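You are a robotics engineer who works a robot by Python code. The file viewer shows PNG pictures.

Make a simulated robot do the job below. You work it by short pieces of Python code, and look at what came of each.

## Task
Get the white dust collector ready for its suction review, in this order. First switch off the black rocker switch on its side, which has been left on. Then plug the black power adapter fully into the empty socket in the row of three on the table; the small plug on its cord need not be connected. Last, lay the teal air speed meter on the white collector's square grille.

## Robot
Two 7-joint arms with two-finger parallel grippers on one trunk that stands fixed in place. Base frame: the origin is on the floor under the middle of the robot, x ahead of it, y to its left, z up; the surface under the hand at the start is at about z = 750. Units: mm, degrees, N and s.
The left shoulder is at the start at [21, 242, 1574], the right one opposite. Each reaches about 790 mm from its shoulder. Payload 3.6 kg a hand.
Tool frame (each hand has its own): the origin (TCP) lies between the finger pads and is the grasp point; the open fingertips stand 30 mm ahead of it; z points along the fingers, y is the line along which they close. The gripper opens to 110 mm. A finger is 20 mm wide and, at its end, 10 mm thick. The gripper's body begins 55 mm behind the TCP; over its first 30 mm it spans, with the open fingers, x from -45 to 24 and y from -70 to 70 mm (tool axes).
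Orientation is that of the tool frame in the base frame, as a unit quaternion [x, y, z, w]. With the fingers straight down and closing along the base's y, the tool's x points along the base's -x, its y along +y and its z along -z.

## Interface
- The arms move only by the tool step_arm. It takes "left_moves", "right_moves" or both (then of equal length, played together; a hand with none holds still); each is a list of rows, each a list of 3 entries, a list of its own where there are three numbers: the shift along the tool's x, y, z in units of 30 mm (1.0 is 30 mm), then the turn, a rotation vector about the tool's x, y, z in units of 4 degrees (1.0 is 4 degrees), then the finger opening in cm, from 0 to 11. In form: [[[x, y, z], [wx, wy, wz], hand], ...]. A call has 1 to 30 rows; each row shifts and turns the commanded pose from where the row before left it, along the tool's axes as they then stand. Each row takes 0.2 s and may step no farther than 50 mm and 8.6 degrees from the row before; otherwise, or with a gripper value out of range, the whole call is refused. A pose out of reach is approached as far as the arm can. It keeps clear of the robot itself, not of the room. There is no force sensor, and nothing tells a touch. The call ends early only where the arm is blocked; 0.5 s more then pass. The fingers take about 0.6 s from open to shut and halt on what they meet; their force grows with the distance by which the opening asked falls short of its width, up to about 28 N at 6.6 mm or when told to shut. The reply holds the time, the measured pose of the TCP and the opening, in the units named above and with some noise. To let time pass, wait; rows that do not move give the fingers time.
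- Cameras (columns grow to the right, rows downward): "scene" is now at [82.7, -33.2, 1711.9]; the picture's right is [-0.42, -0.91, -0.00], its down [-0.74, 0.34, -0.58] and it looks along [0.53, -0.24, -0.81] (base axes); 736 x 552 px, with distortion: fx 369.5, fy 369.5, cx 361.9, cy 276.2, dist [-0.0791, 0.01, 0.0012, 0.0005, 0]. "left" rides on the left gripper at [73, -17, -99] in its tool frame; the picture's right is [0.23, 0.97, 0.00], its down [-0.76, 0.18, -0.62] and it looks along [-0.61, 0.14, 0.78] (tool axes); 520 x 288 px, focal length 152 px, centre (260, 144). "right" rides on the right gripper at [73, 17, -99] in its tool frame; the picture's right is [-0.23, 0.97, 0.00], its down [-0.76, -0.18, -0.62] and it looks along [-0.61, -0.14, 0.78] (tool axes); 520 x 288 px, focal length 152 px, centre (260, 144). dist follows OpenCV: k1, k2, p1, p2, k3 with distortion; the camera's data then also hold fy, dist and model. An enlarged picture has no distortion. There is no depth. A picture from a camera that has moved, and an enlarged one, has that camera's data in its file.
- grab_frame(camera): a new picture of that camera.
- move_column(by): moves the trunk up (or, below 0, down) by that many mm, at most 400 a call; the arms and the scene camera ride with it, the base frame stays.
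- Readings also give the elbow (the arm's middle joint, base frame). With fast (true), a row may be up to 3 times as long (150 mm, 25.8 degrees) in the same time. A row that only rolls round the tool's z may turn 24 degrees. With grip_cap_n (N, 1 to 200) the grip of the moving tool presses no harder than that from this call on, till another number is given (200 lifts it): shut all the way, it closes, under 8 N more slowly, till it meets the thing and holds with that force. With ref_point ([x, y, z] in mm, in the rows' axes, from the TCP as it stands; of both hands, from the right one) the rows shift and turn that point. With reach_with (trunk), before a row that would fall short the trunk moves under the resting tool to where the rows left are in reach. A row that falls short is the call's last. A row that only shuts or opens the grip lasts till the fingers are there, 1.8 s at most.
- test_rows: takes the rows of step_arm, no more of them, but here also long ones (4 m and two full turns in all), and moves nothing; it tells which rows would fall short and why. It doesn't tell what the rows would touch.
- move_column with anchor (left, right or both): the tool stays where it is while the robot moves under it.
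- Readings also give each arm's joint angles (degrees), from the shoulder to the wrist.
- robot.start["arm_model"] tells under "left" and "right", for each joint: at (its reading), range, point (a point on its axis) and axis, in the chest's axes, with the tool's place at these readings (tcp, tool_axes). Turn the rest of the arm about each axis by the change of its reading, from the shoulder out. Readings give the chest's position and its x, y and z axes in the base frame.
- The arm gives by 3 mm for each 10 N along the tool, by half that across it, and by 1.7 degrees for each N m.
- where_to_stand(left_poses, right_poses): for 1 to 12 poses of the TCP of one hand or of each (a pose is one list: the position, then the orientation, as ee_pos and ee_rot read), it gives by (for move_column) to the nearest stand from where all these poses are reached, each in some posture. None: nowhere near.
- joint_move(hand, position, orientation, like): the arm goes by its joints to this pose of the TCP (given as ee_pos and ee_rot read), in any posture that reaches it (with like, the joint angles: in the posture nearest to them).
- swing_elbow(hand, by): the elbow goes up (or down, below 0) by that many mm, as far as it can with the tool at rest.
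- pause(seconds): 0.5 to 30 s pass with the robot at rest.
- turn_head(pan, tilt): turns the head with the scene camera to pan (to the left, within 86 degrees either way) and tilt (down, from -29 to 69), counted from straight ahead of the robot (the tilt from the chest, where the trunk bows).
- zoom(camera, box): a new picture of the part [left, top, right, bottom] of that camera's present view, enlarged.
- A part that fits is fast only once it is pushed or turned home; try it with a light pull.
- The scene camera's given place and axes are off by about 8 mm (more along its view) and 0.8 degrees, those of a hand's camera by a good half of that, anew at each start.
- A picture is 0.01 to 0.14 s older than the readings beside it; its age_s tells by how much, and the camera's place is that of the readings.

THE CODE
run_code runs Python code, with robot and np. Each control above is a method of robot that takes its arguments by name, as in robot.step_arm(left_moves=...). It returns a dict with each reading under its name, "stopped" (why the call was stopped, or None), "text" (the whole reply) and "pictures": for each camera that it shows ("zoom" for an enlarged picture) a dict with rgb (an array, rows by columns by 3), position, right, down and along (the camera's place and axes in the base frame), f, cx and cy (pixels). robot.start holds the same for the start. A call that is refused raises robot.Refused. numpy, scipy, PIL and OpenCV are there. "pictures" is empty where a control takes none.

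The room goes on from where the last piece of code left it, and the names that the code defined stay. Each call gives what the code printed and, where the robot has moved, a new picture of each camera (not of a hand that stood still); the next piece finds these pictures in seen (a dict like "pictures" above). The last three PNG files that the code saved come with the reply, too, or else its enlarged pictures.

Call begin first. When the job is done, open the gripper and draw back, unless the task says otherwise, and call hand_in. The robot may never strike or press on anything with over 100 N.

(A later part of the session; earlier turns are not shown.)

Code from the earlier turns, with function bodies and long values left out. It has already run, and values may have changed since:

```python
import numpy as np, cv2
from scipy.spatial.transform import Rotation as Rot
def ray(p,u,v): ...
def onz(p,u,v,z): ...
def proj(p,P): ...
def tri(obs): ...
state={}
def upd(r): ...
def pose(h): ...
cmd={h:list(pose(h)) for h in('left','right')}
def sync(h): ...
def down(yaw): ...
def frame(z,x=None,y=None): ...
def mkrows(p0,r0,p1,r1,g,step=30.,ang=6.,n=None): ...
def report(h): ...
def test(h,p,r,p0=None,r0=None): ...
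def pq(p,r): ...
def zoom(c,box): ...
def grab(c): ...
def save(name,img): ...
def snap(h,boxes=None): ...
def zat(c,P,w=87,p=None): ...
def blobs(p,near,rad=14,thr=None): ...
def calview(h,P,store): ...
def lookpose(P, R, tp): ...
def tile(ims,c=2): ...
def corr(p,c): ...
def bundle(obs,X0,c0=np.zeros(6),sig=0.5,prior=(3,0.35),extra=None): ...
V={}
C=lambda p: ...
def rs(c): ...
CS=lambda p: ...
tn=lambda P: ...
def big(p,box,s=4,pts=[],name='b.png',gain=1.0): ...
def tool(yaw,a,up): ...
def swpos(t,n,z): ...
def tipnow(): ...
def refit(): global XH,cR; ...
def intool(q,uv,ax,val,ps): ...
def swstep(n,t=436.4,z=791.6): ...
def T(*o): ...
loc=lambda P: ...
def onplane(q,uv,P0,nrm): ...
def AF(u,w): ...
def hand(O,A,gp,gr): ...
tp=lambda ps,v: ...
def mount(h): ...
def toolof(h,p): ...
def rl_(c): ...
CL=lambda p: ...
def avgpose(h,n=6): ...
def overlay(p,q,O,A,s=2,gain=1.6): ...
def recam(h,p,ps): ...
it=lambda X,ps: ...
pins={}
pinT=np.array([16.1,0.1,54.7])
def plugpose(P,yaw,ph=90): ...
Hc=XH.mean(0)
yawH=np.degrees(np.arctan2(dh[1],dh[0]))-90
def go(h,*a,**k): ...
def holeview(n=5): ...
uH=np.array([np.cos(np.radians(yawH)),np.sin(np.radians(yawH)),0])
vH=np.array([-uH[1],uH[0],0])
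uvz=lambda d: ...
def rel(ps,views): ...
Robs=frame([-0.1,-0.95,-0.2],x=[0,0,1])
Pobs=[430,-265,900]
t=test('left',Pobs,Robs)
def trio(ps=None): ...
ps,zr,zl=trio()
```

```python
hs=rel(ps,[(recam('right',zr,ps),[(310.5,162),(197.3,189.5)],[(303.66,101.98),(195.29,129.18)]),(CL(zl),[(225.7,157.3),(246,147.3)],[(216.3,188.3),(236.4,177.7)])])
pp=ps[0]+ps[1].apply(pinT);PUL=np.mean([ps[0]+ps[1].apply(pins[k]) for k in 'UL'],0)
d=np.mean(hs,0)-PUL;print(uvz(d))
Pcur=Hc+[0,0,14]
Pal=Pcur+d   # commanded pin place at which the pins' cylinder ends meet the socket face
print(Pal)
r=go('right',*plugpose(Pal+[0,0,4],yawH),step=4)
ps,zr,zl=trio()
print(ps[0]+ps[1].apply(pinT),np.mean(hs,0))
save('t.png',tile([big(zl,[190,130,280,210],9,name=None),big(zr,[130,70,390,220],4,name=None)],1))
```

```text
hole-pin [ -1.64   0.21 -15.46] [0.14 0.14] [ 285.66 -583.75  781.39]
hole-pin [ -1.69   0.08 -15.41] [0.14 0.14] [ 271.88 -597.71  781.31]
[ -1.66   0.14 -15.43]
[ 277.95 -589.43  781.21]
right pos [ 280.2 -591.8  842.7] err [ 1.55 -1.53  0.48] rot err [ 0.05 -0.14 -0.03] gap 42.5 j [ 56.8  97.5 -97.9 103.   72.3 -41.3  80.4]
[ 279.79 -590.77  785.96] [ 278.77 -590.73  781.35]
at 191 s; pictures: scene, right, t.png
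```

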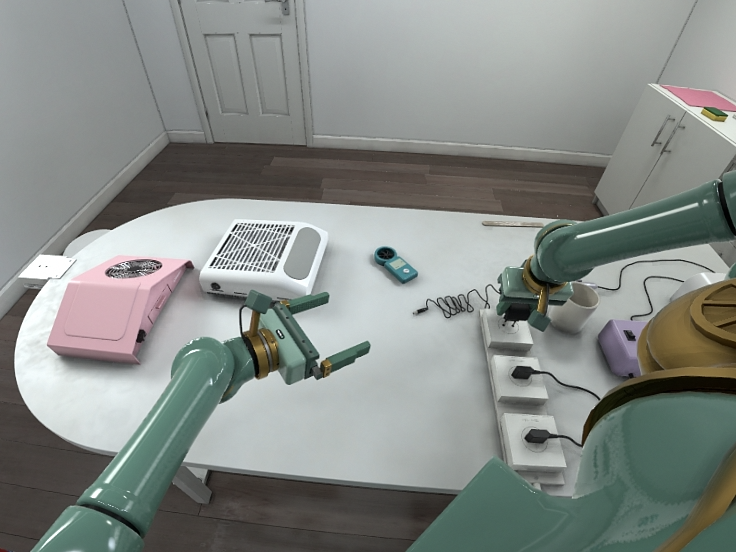

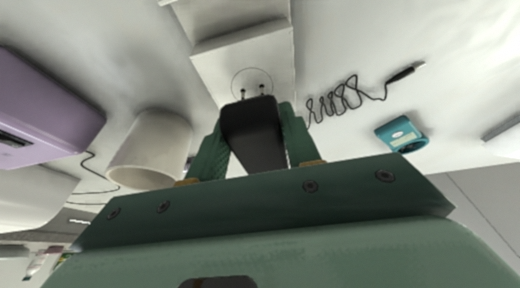

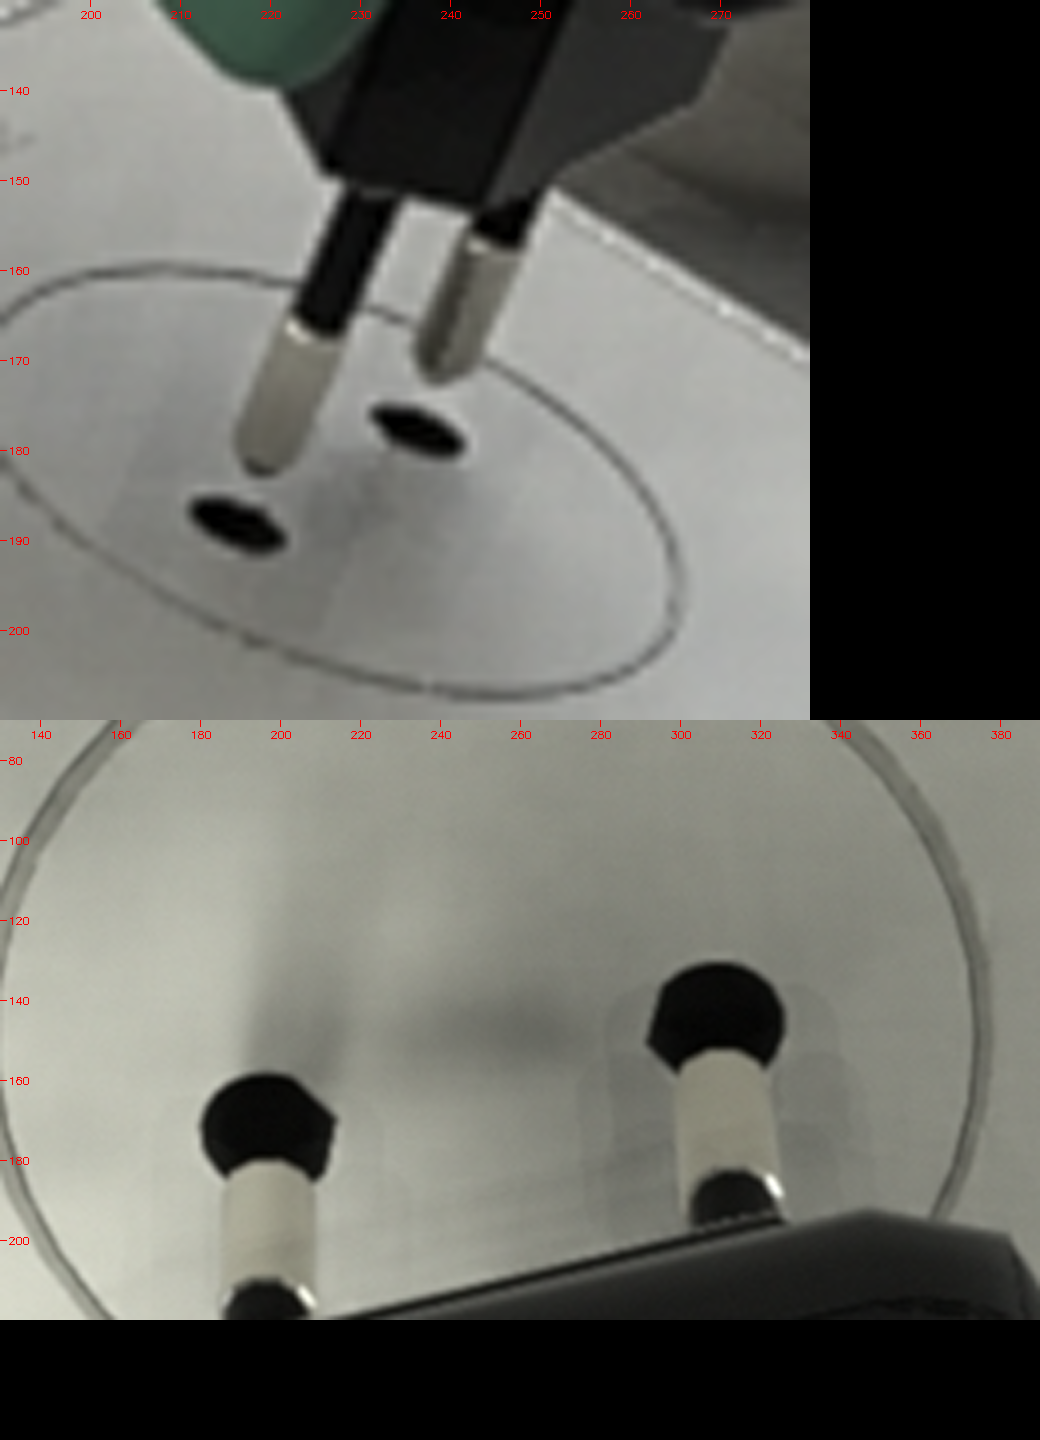

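```python
hs=rel(ps,[(recam('right',zr,ps),[(310.8,161.5),(197.3,189.3)],[(309.3,146.3),(197,173.5)]),(CL(zl),[(219.6,179.4),(239.9,169.2)],[(216.3,188.3),(236.4,177.8)])])
PUL=np.mean([ps[0]+ps[1].apply(pins[k]) for k in 'UL'],0)
d=np.mean(hs,0)-PUL;print(uvz(d))
Pal=Pal+[0,0,4]+d
ims=[]
def ins(dz,step=2):
    go('right',*plugpose(Pal+[0,0,dz],yawH),step=step,quiet=True)
    ps,zr,zl=trio()
    print(dz,'pin-cmd',uvz(ps[0]+ps[1].apply(pinT)-Pal),'rot',np.degrees((ps[1]*cmd['right'][1].inv()).as_rotvec()),state['right_finger_gap'])
    ims.extend([zr['rgb'],zl['rgb']]);return ps,zr,zl
if np.linalg.norm(d[:2])<1.5:
    ins(-1);ins(-5)
    save('t.png',tile(ims))
```

```text
hole-pin [ 0.01  0.05 -4.61] [0.14 0.14] [ 286.46 -583.67  781.19]
hole-pin [-0.03 -0.13 -4.66] [0.17 0.17] [ 272.66 -597.7   781.04]
[-0.01 -0.04 -4.64]
-1 pin-cmd [2.03 1.33 0.79] rot [-0.11 -0.2   0.06] 42.5
-5 pin-cmd [ 1.77  1.13 -3.19] rot [-0.04 -0.36 -0.07] 42.5
at 196 s; pictures: scene, right, t.png
```

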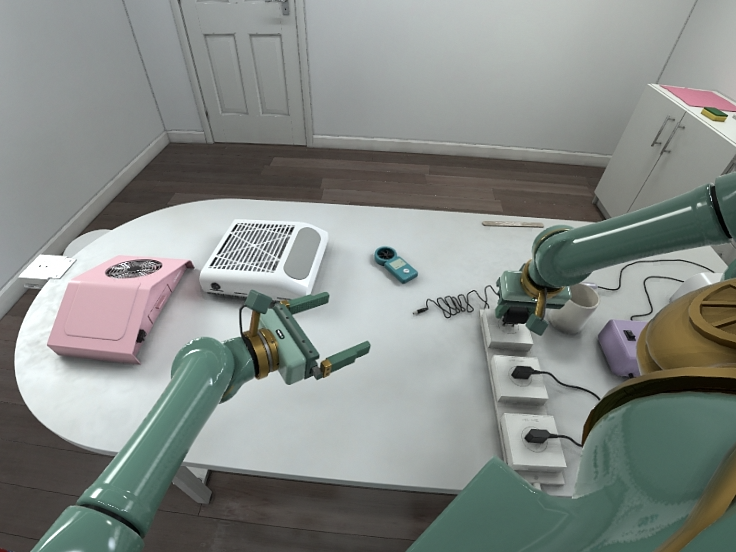

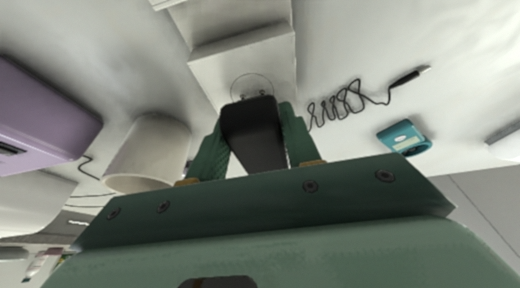

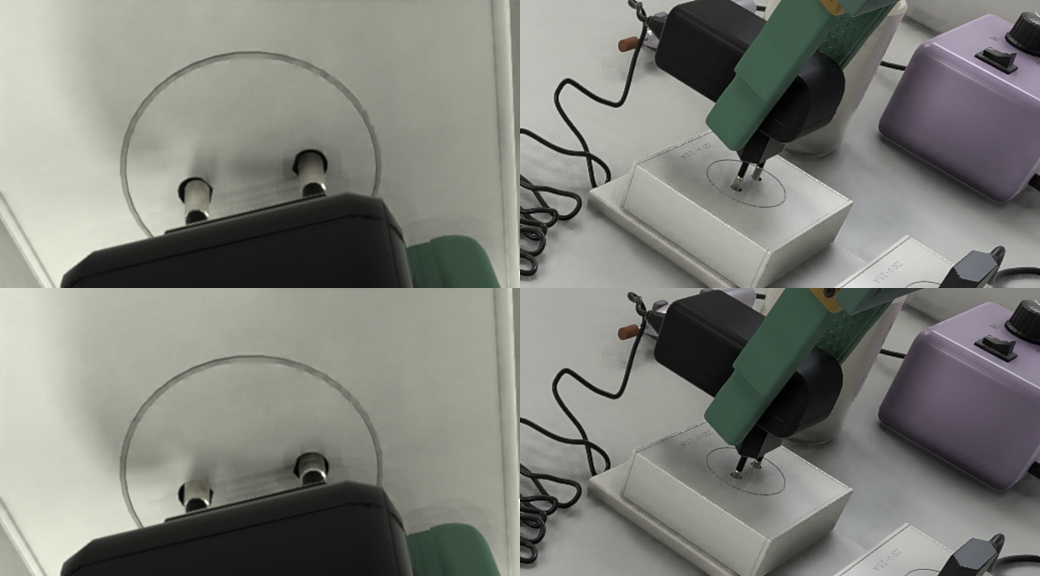

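```python
ims=[]
for dz in (-10,-14,-18):
    ps,zr,zl=ins(dz)
    lag=(ps[0]+ps[1].apply(pinT)-Pal)[2]-dz
    if lag>7: print('resisting',lag);break
save('t.png',tile(ims))
```

```text
-10 pin-cmd [ 1.69  0.78 -6.89] rot [ 0.06 -0.16 -0.18] 42.5
-14 pin-cmd [ 1.96 -0.41 -9.29] rot [-0.17 -0.31 -0.08] 42.5
-18 pin-cmd [  1.16   0.63 -10.79] rot [ 0.03 -0.27 -0.28] 42.5
resisting 7.213261132300886
at 205 s; pictures: scene, right, t.png
```

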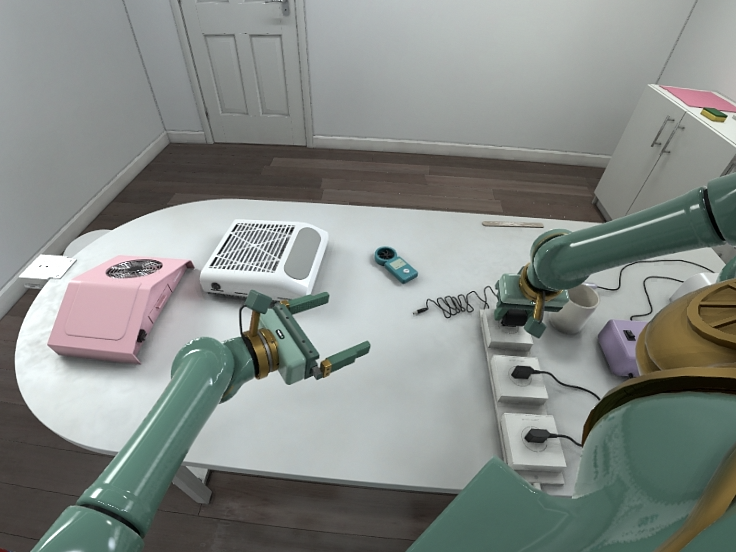

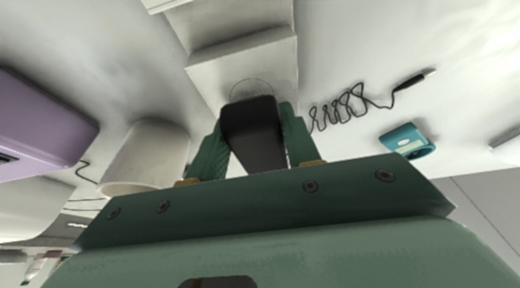

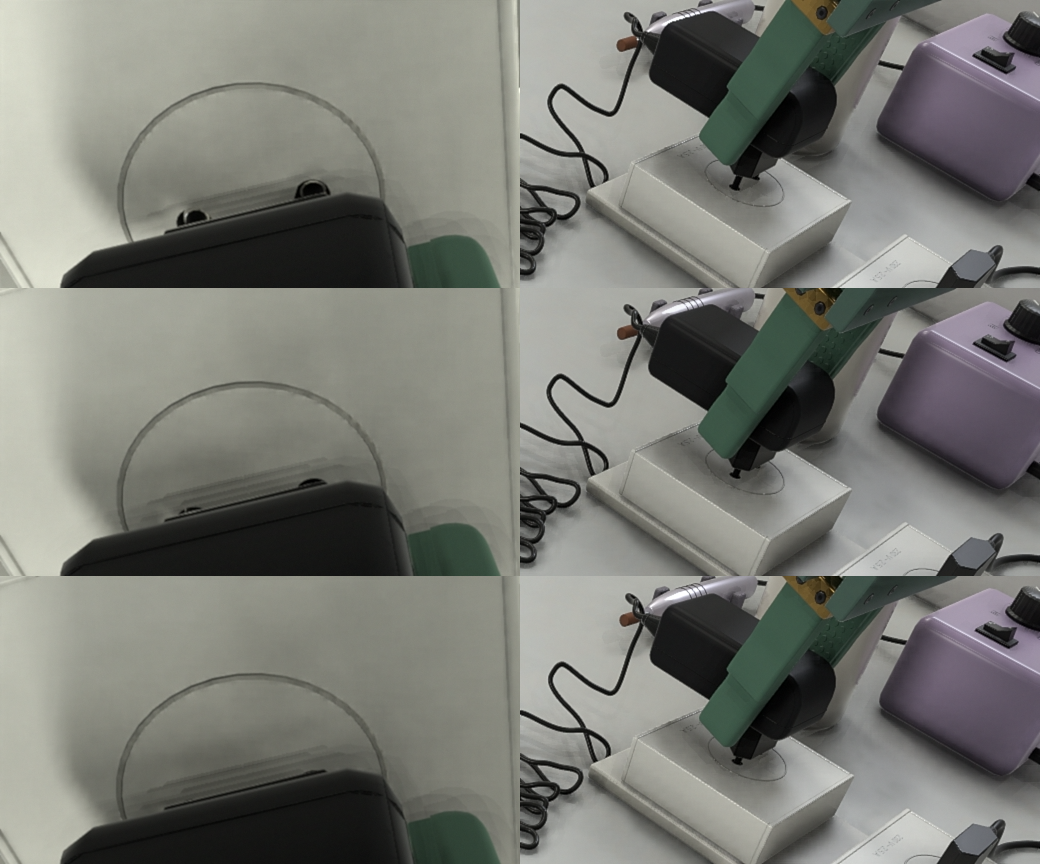

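```python
ims=[]
for dz in (-21,-24,-27):
    ps,zr,zl=ins(dz)
    act=(ps[0]+ps[1].apply(pinT)-Pal)[2];lag=act-dz
    if lag>12 or act<-17: print('stop',lag);break
save('t.png',tile(ims))
save('t2.png',big(zl,[170,120,300,220],7,name=None,gain=1.4))
```

```text
-21 pin-cmd [ -0.04   0.97 -11.39] rot [ 0.02 -0.27 -0.18] 42.5
-24 pin-cmd [  1.09  -0.31 -16.39] rot [ 0.02 -0.27 -0.18] 42.5
-27 pin-cmd [  1.03  -0.31 -16.59] rot [-0.04 -0.12 -0.2 ] 42.8
at 212 s; pictures: scene, right, t.png, t2.png
```

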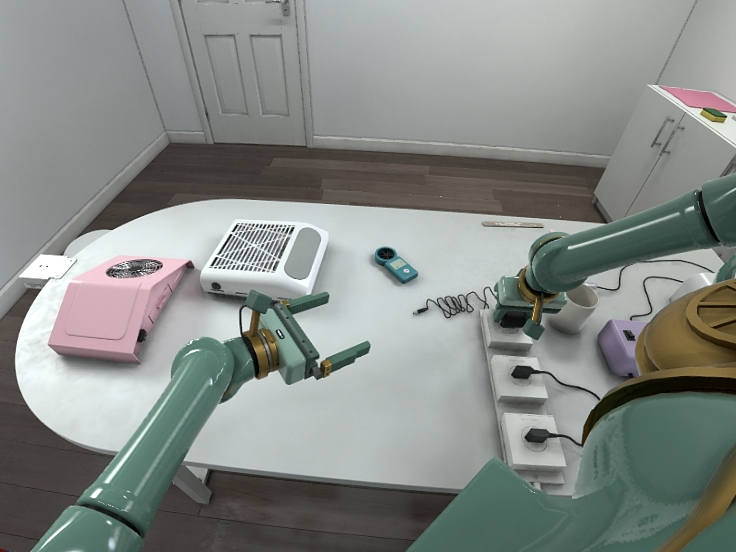

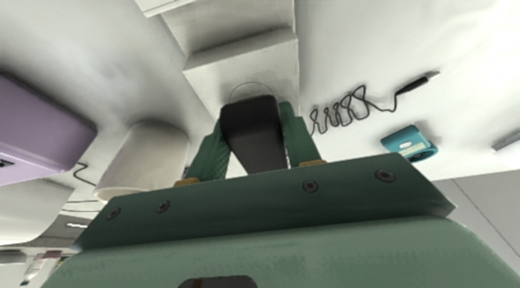

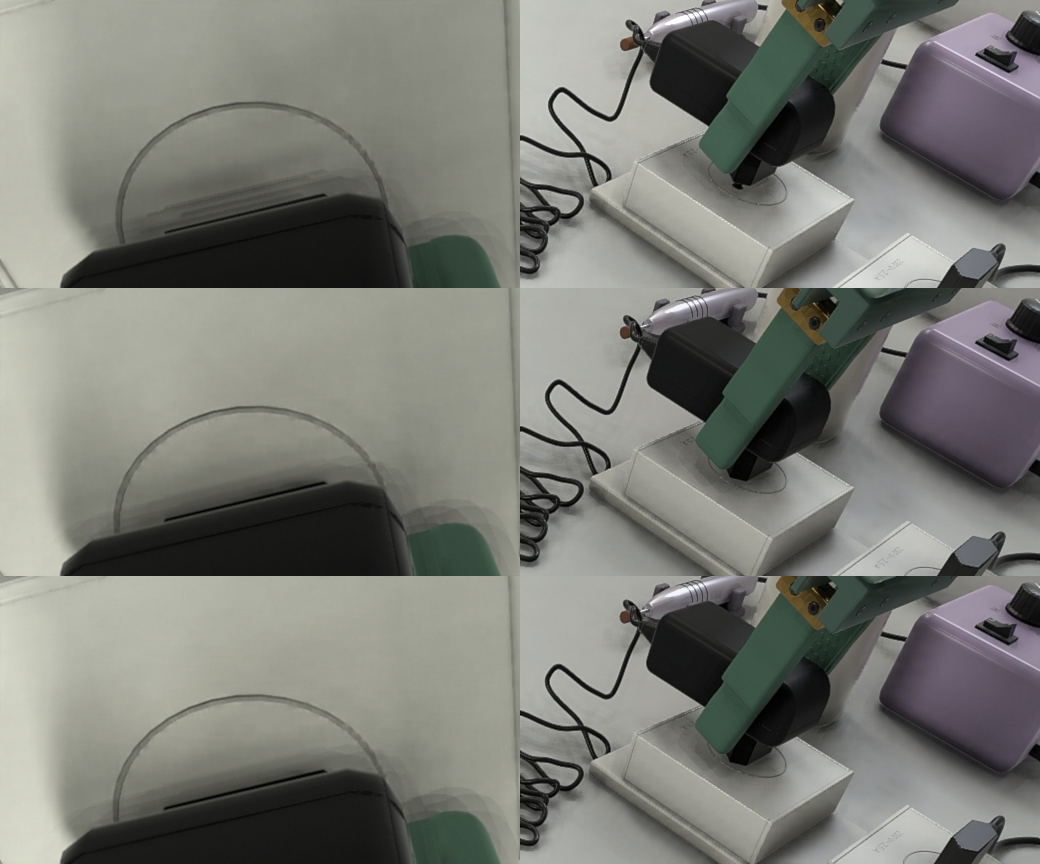

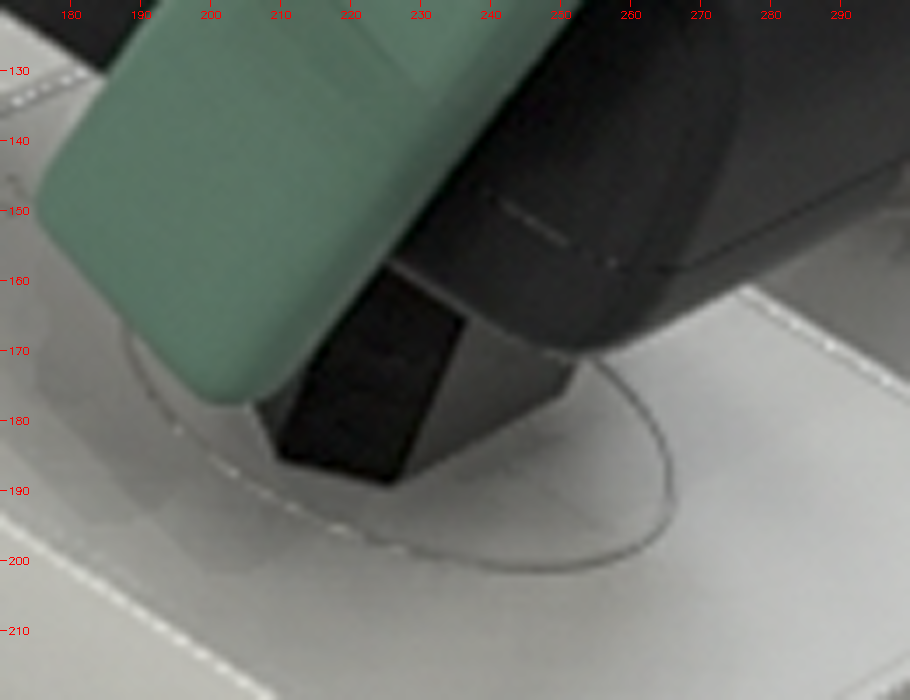

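```python
ims=[]
ps,zr,zl=ins(-18.5)
q=CL(zl)
# nose corner model in adapter coords from the socket's own holes, measured earlier
print(zl['cx'],zl['cy'])
Hm=np.mean(hs,0)
save('t2.png',big(zl,[180,140,280,220],10,name=None,gain=1.6))
zs=zat('scene',Hc+[0,0,15],w=123)
save('t.png',big(zs,[220,170,480,370],4,name=None,gain=1.6))
```

```text
-18.5 pin-cmd [  1.21  -0.17 -16.59] rot [ 0.03 -0.14 -0.15] 42.8
37.1 510.3
at 216 s; pictures: scene, t2.png, t.png
```

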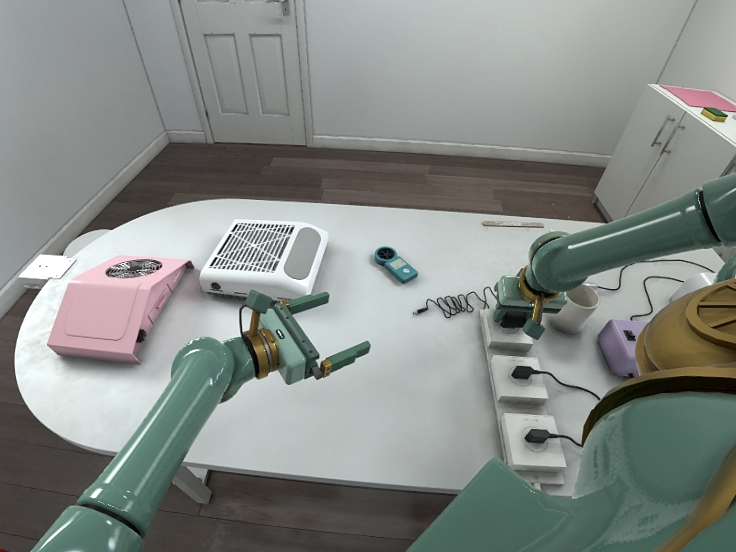

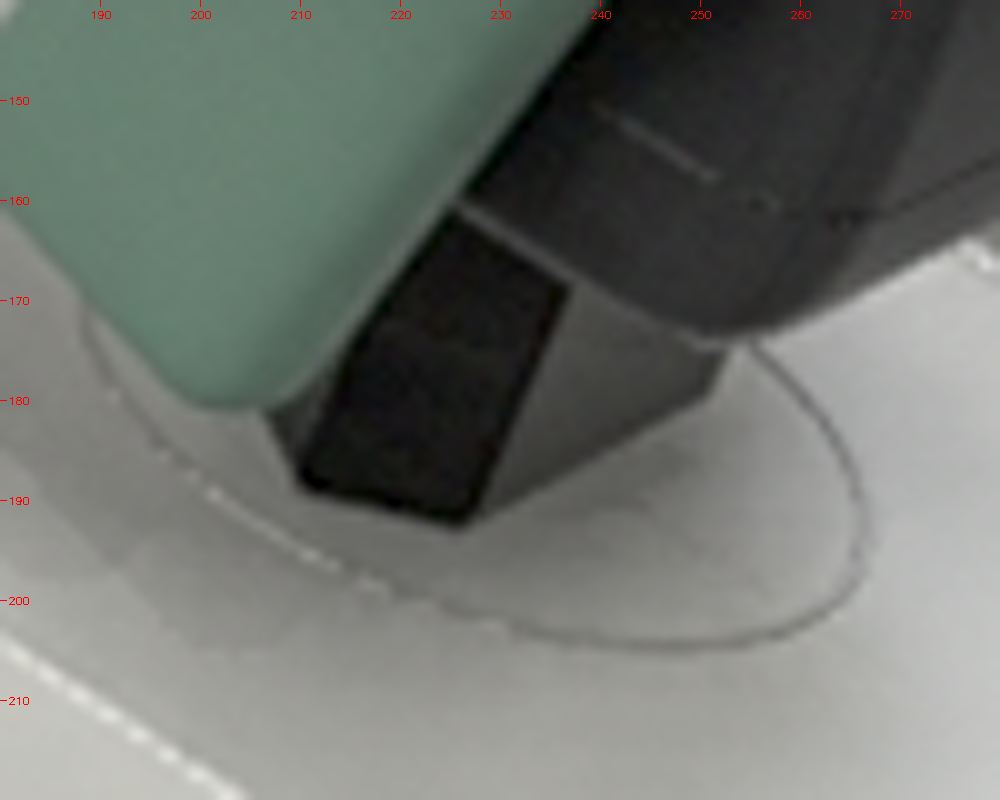

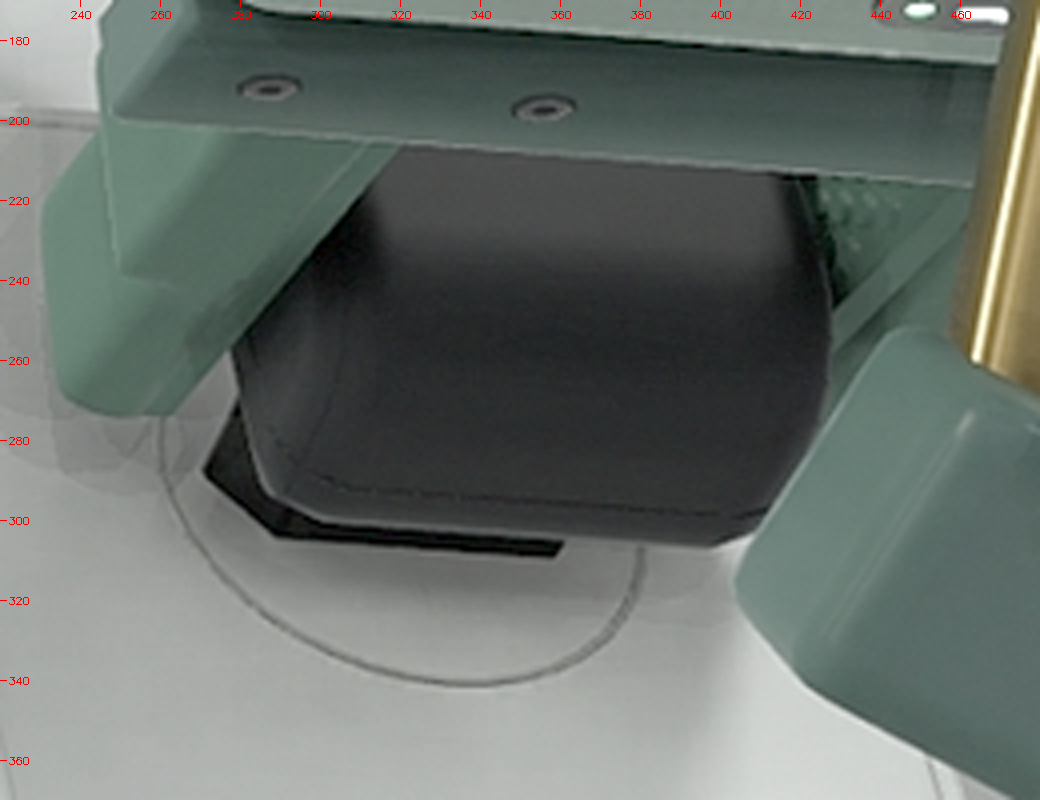

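```python
ims=[]
ins(-16)
ins(-23)
ins(-18.5)
r=go('right',g=6.5)
P,R=cmd['right']
r=go('right',P-R.apply([0,0,70]),R,step=12)
robot.pause(seconds=1.0)
zl=zat('left',Hc+[0,0,15],w=87)
zr=zat('right',Hc+[0,0,15],w=130)
save('t.png',tile([big(zl,[80,20,360,260],3,name=None,gain=1.5),big(zr,[0,0,520,288],2,name=None,gain=1.5)],1))
```

```text
-16 pin-cmd [  1.23  -0.34 -16.58] rot [-0.   -0.01 -0.2 ] 42.8
-23 pin-cmd [  1.23  -0.28 -16.59] rot [-0.24 -0.28 -0.2 ] 42.8
-18.5 pin-cmd [  1.25  -0.31 -16.59] rot [-0.19 -0.18 -0.21] 42.8
right pos [ 279.  -591.2  819. ] err [ 0.39 -0.91 -0.08] rot err [-0.1  -0.22 -0.09] gap 64.5 j [ 54.5  94.2 -99.3 100.   68.1 -37.7  83.3]
right pos [ 265.6 -579.1  886.9] err [ 0.07 -1.85  0.3 ] rot err [-0.25 -0.28 -0.09] gap 64.5 j [ 55.6 104.9 -92.7 112.2  74.7 -46.5  81.7]
at 227 s; pictures: scene, right, t.png
```

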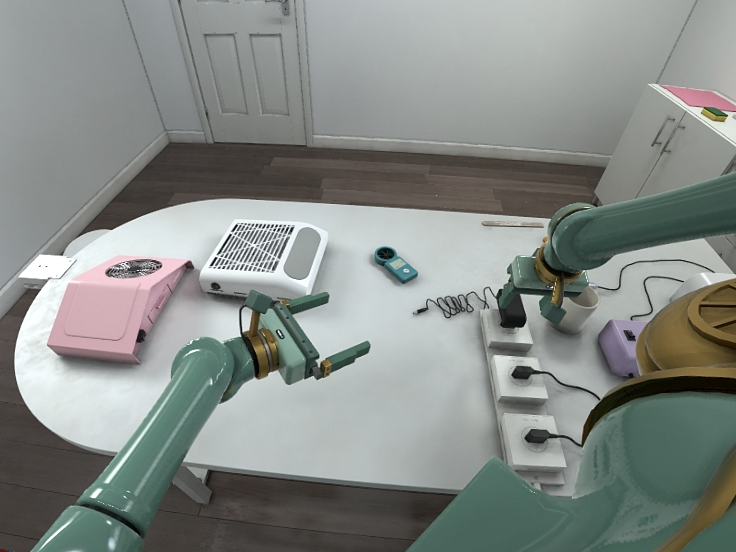

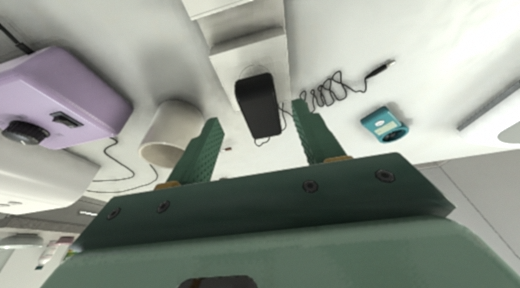

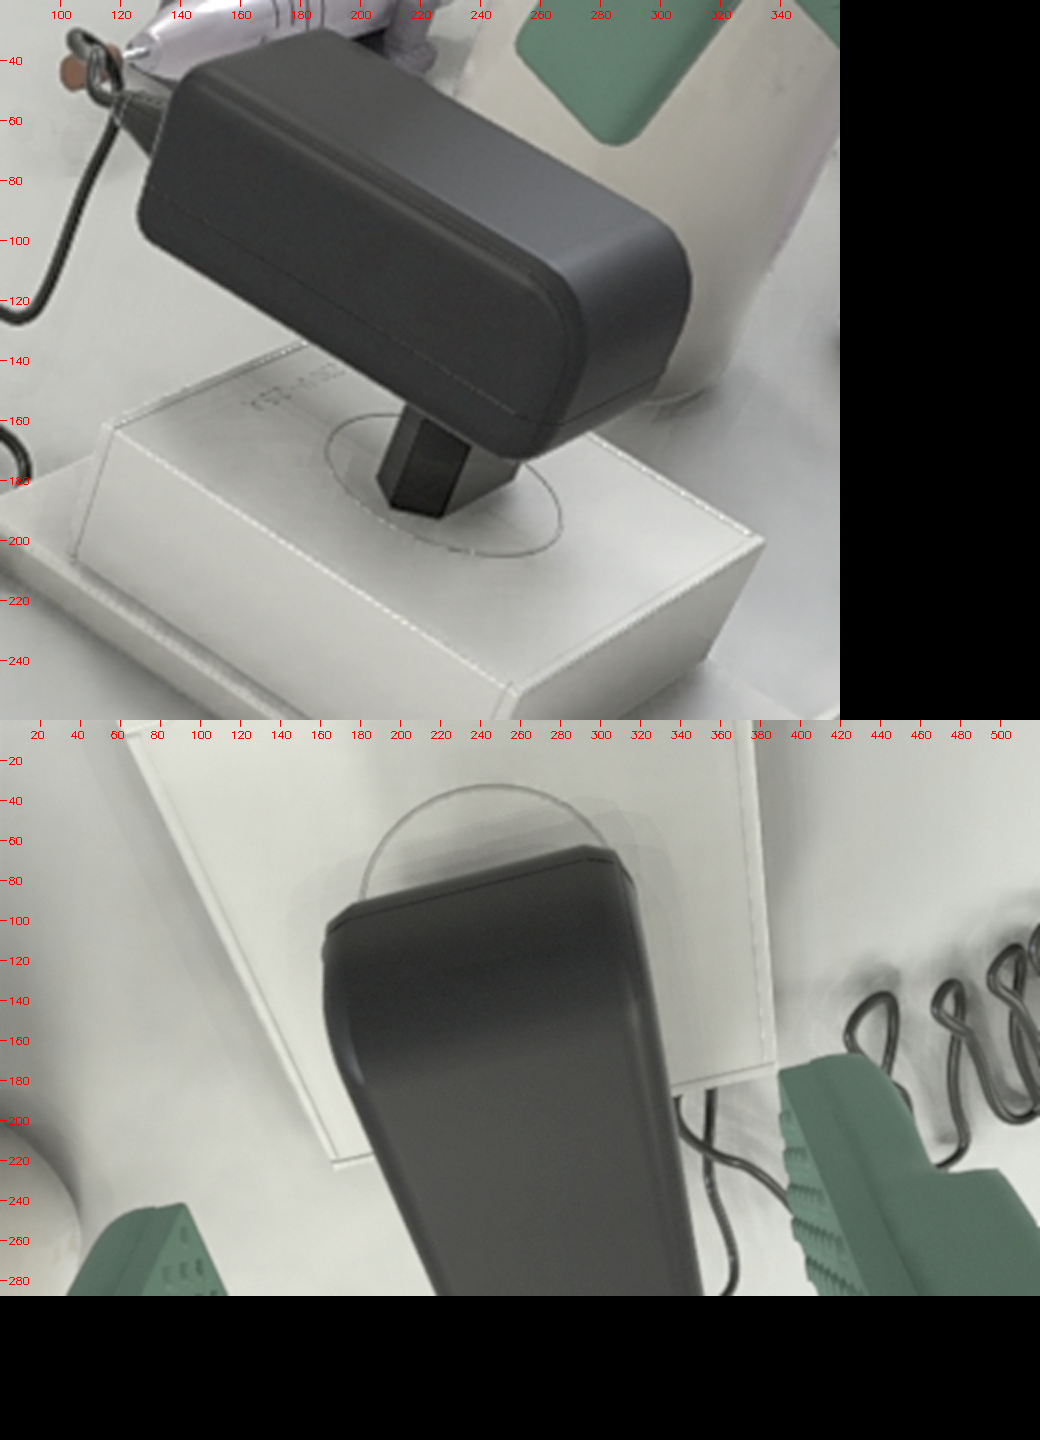

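```python
q=CL(zl)
cir=np.array([onz(q,*uv,781.3) for uv in [(188,171),(267.3,194),(208,157.7),(247,205.3)]]);cc=cir.mean(0)
print([np.linalg.norm(c-cc).round(1) for c in cir])
for uv in [(205.5,179),(210,189),(226.5,192.7),(251,179.5)]: print(uvz(onz(q,*uv,781.3)-cc))
print('ray',uvz(ray(q,226,190)[1]))
r=go('left',[480,200,1030],frame([0.4,-0.6,-0.6],x=[0,0,1]),step=30)
P,R=cmd['right']
r=go('right',P+[0,0,70],R,step=20)
r=go('right',[540,-520,930],down(-15)*Rot.from_euler('y',-5,degrees=True),g=11,step=25)
robot.pause(seconds=0.5)
V['m1']=zat('right',[580,-555,765],w=120)
V['ms']=zat('scene',[580,-555,765],w=123)
save('t.png',tile([big(V['m0'],[0,0,520,288],2,name=None),big(V['m1'],[0,0,520,288],2,name=None)],1))
save('t2.png',big(V['ms'],[0,0,736,550],1,name=None))
```

```text
[np.float64(20.4), np.float64(20.8), np.float64(21.1), np.float64(19.7)]
[7.51 9.22 0.  ]
[ 0.95 14.81  0.  ]
[-5.51  9.29  0.  ]
[ -5.45 -14.45   0.  ]
ray [ 0.33 -0.83 -0.45]
left pos [ 479.7  201.  1030.1] err [-0.3  1.   0.1] rot err [ 0.07 -0.02 -0.08] gap 109.8 j [ 129.1   56.9 -147.8  118.5  122.7   -8.   151.1]
right pos [ 264.8 -579.   957.5] err [-0.73 -1.75  0.9 ] rot err [-0.24 -0.28 -0.2 ] gap 64.5 j [ 57.3 113.6 -83.4 118.6  88.1 -56.3  76.1]
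right pos [ 540.8 -521.   934.4] err [ 0.8 -1.   4.4] rot err [ 0.06 -0.09  0.17] gap 110.0 j [ 71.5  56.6 -69.6  58.4 105.4 -93.1  42.9]
at 236 s; pictures: scene, right, left, t.png, t2.png
```

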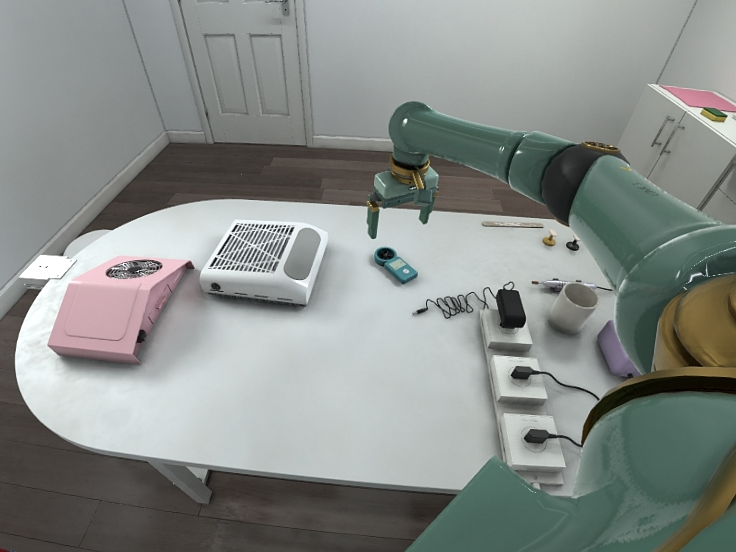

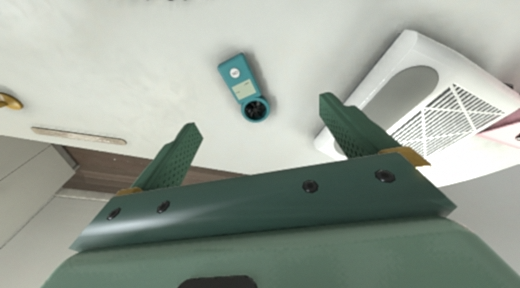

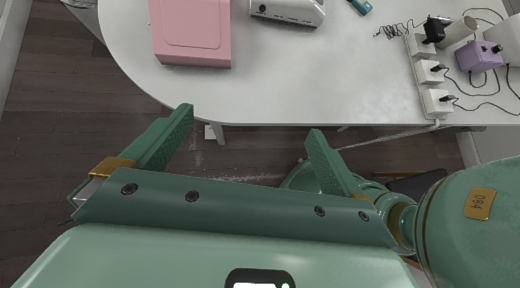

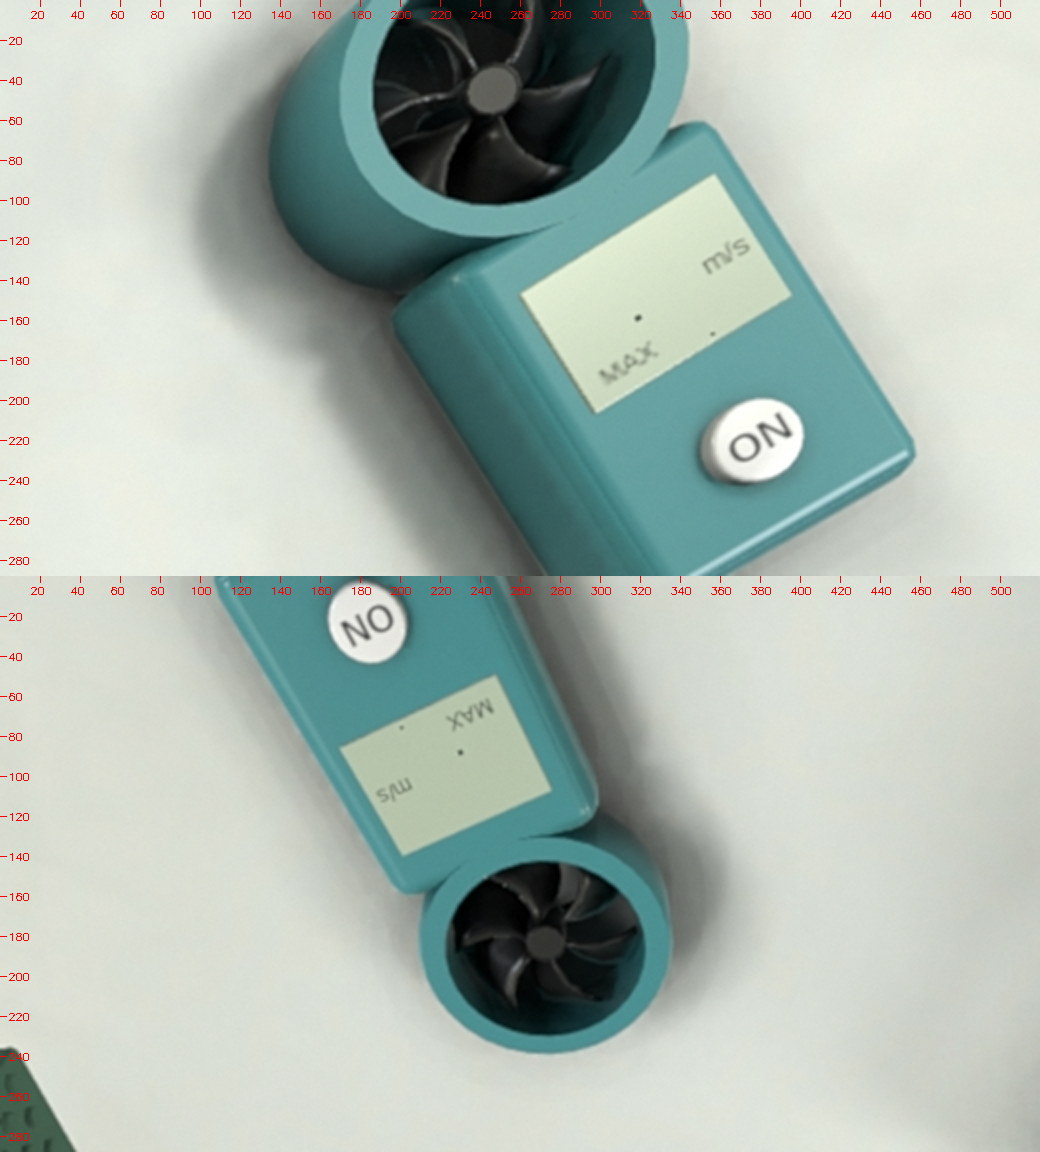

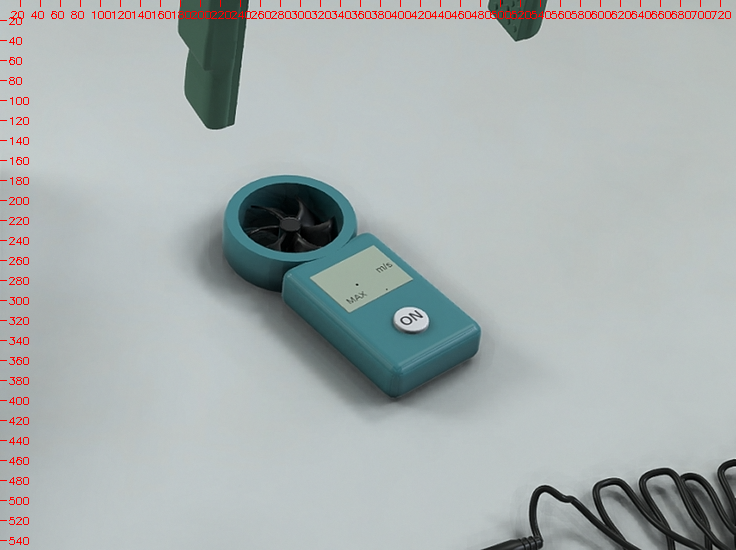

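```python
from scipy.ndimage import map_coordinates
def rectify(p,q,c,z,half=30,s=12):
    n=int(2*half*s);a=(np.arange(n)+0.5)/s-half
    U,W=np.meshgrid(a,a)
    X=np.array([c[0],c[1],z])+U[...,None]*uH+W[...,None]*vH
    d=X-q['position'];uu=q['cx']+q['f']*(d@q['right'])/(d@q['along'])-0.5;vv=q['cy']+q['f']*(d@q['down'])/(d@q['along'])-0.5
    im=cv2.remap(p['rgb'].astype(np.uint8),uu.astype(np.float32),vv.astype(np.float32),cv2.INTER_CUBIC)
    im=(255*(im/255.)**(1/1.6)).astype(np.uint8)
    for k in range(-half,half+1,5):
        x=int((k+half)*s);cv2.line(im,(x,0),(x,8),(255,0,0));cv2.putText(im,str(k),(x-8,20),0,0.35,(255,0,0));cv2.line(im,(0,x),(8,x),(255,0,0));cv2.putText(im,str(k),(10,x+4),0,0.35,(255,0,0))
    return im
save('t.png',rectify(zl,CL(zl),cc,781.3))
M={}
for k,a,b,c in [('hub',(246,45),(272.5,184),(290,225)),('d1',(260,147),(276,107),(310,277)),('d2',(357,87),(201.5,139.5),(374,246)),('d3',(395.5,147),(169.5,86),(410,279)),('d4',(297,206.5),(248,49),(346,313)),('on',(378,218),(184,22),(411,317))]:
    M[k],e=tri([(C(V['m0']),*a),(C(V['m1']),*b),(CS(V['ms']),*c)]);print(k,M[k],e)
am=(M['d1']+M['d2']-M['d3']-M['d4']);print(np.degrees(np.arctan2(am[1],am[0])))
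am=M['hub']-M['on'];print(np.degrees(np.arctan2(am[1],am[0])))
am[2]=0;am/=np.linalg.norm(am);bm=np.array([-am[1],am[0],0]);Mc=np.mean([M[k] for k in('d1','d2','d3','d4')],0)
ml=lambda X:np.array([(X-Mc)@am,(X-Mc)@bm,X[2]])
q=C(V['m1'])
for uv in [(290,238),(335,185),(210,185),(299,112),(196,152),(140,52),(270,50)]:print(uv,ml(onz(q,*uv,Mc[2]-2)))
q=CS(V['ms'])
for uv,z_ in [((400,371),Mc[2]-1),((479,330),Mc[2]-1),((397,398),751),((478,355),751)]:print(uv,ml(onz(q,*uv,z_)))
V['gs']=zoom('scene',[195,205,335,310])
save('t2.png',big(V['gs'],[0,0,736,550],1,name=None))
```

```text
hub [ 606.43 -558.22  765.21] [0.12 0.41 0.38]
d1 [ 574.23 -538.65  770.3 ] [0.38 0.66 0.31]
d2 [ 571.94 -572.71  769.46] [0.4  0.52 0.22]
d3 [ 547.6  -570.41  770.05] [0.6  1.25 1.12]
d4 [ 549.87 -536.53  770.08] [0.72 1.08 1.03]
on [ 530.51 -552.28  772.01] [1.13 1.59 0.51]
-5.178903205166091
-4.46873748914913
(290, 238) [ 73.34  -4.12 767.98]
(335, 185) [ 55.51  25.39 767.98]
(210, 185) [ 32.94 -24.71 767.98]
(299, 112) [ 18.02  24.19 767.98]
(196, 152) [ 16.53 -22.48 767.98]
(140, 52) [-28.4  -21.33 767.98]
(270, 50) [ -9.09  23.86 767.98]
(400, 371) [-48.12  20.62 768.98]
(479, 330) [-48.68 -19.95 768.98]
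(397, 398) [-46.42  18.39 751.  ]
(478, 355) [-46.82 -24.09 751.  ]
at 236 s; pictures: t.png, t2.png
```

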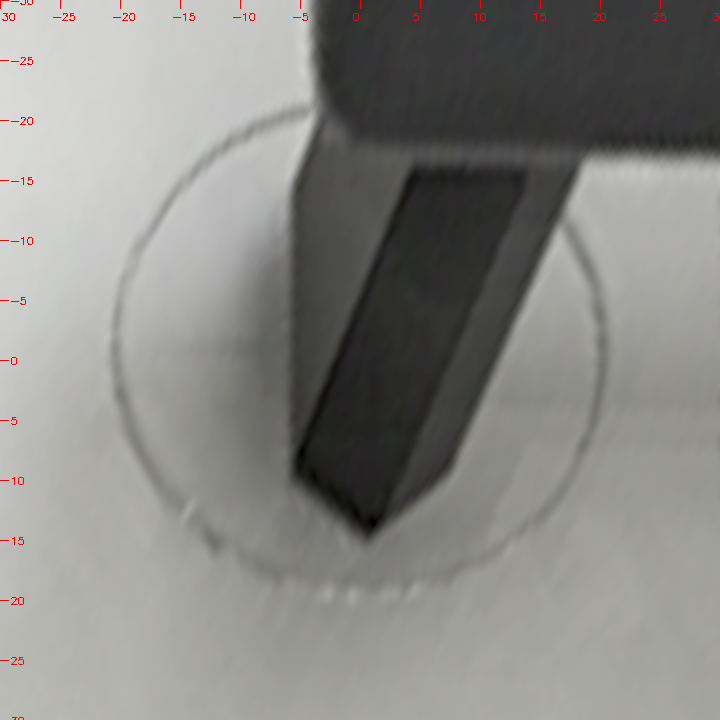

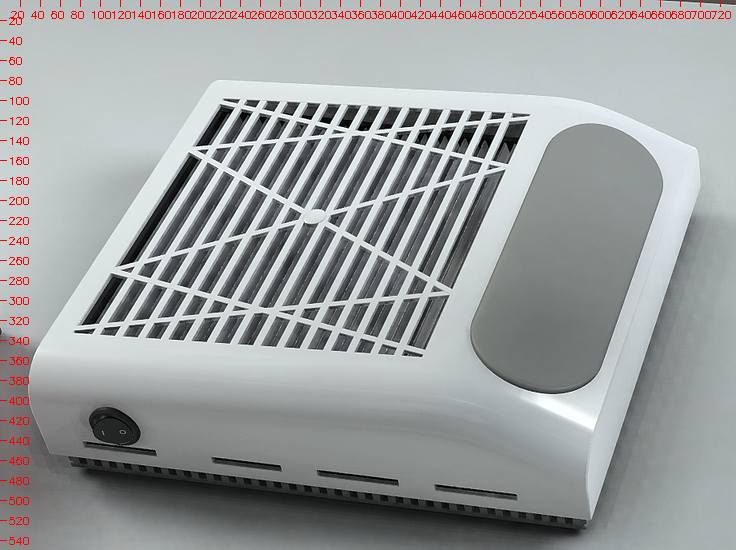

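```python
Rp=down(yawH);top=np.array([Hm[0],Hm[1],827.5])+0.0*uH
r=go('right',top+[0,0,130],Rp,g=0,step=25)
r=go('right',top+[0,0,30+12],Rp,step=15)
t=test('left',Pobs,Robs)
if 'every row' in t['text']:
    r=go('left',Pobs,Robs,step=30)
robot.pause(seconds=0.7)
ps=avgpose('right',4);print(uvz(ps[0]-top))
zb=zat('left',Hc+[0,0,25],w=87)
big(zb,[0,0,520,288],2,gain=1.4)
```

```text
right pos [ 278.7 -592.5  958.8] err [-0.86 -1.81  1.3 ] rot err [-0.39 -0.34 -0.02] gap 0.0 j [ 58.9 105.  -78.2 102.3 114.9 -75.5  63.5]
right pos [ 279.3 -591.   870.4] err [-0.26 -0.31  0.9 ] rot err [-0.34 -0.23 -0.02] gap 0.0 j [ 53.5  96.7 -86.2  95.5 106.9 -59.5  59.6]
every row is in reach
left pos [ 430.  -265.6  902. ] err [ 0.  -0.6  2. ] rot err [-0.57 -0.04  0.01] gap 109.8 j [ 50.  -16.8 -65.2  38.5 135.1 -49.5  94.6]
[ 0.21 -0.58 42.7 ]
at 248 s; pictures: scene, right, left, b.png
```

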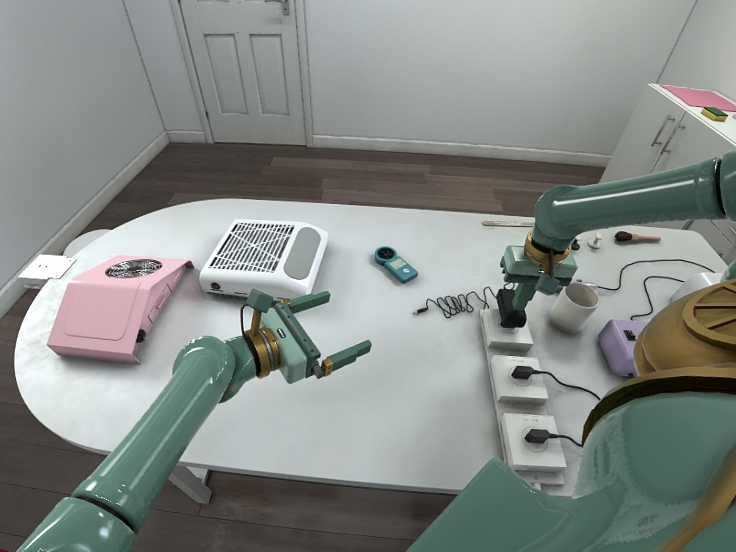

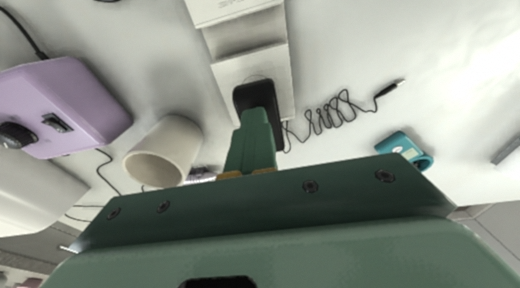

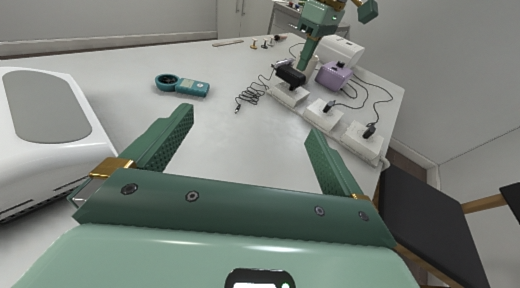

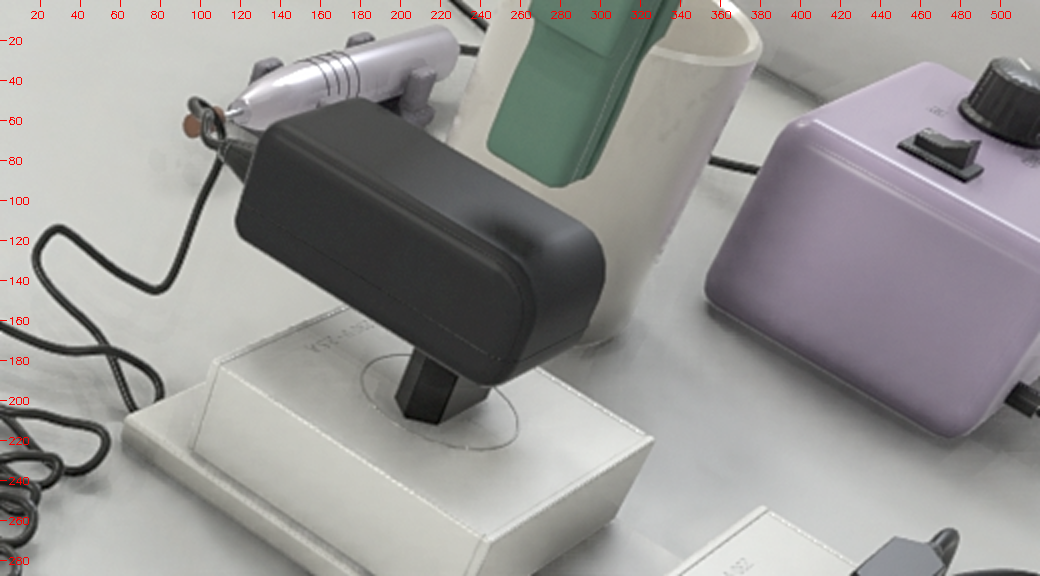

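```python
for dz in (3,-2,-7,-11,-14):
    go('right',top+[0,0,30+dz],Rp,step=2.5,quiet=True)
    ps=avgpose('right',2);a=uvz(ps[0]-top)-[0,0,30];print(dz,a,'force about',round((a[2]-dz-0.7)/0.3))
    if a[2]-dz>13: break
go('right',top+[0,0,30+12],Rp,step=4)
robot.pause(seconds=1.0)
za=zat('left',Hc+[0,0,25],w=87)
def shift(a,b,box):
    l,t,r,bt=box;g=lambda p:cv2.cvtColor(p['rgb'].astype(np.uint8),cv2.COLOR_RGB2GRAY).astype(np.float32)[t:bt,l:r]
    w=np.eye(2,3,dtype=np.float32);cv2.findTransformECC(g(a),g(b),w,cv2.MOTION_TRANSLATION,(3,200,1e-6),None,3);return w[:,2]
print('adapter',shift(zb,za,[110,95,215,165]),'nose',shift(zb,za,[190,190,250,215]),'socket',shift(zb,za,[215,225,335,286]),shift(zb,za,[55,185,150,250]))
save('t.png',tile([big(zb,[100,60,330,240],3,name=None,gain=1.4),big(za,[100,60,330,240],3,name=None,gain=1.4)]))
```

```text
3 [ 1.52 -0.9   3.95] force about 1
-2 [ 1.38 -1.61  1.  ] force about 8
-7 [ 1.45 -1.4   0.9 ] force about 24
-11 [ 1.45 -1.4   0.9 ] force about 37
-14 [ 1.45 -1.4   0.8 ] force about 47
right pos [ 279.3 -593.2  871.2] err [-0.26 -2.51  1.7 ] rot err [-0.39 -0.34 -0.02] gap 0.0 j [ 52.7  96.6 -85.4  95.1 107.1 -59.4  59.3]
adapter [ 0.44 -0.02] nose [0.29 0.21] socket [ 0.26 -0.01] [ 0.41 -0.14]
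at 259 s; pictures: scene, t.png
```

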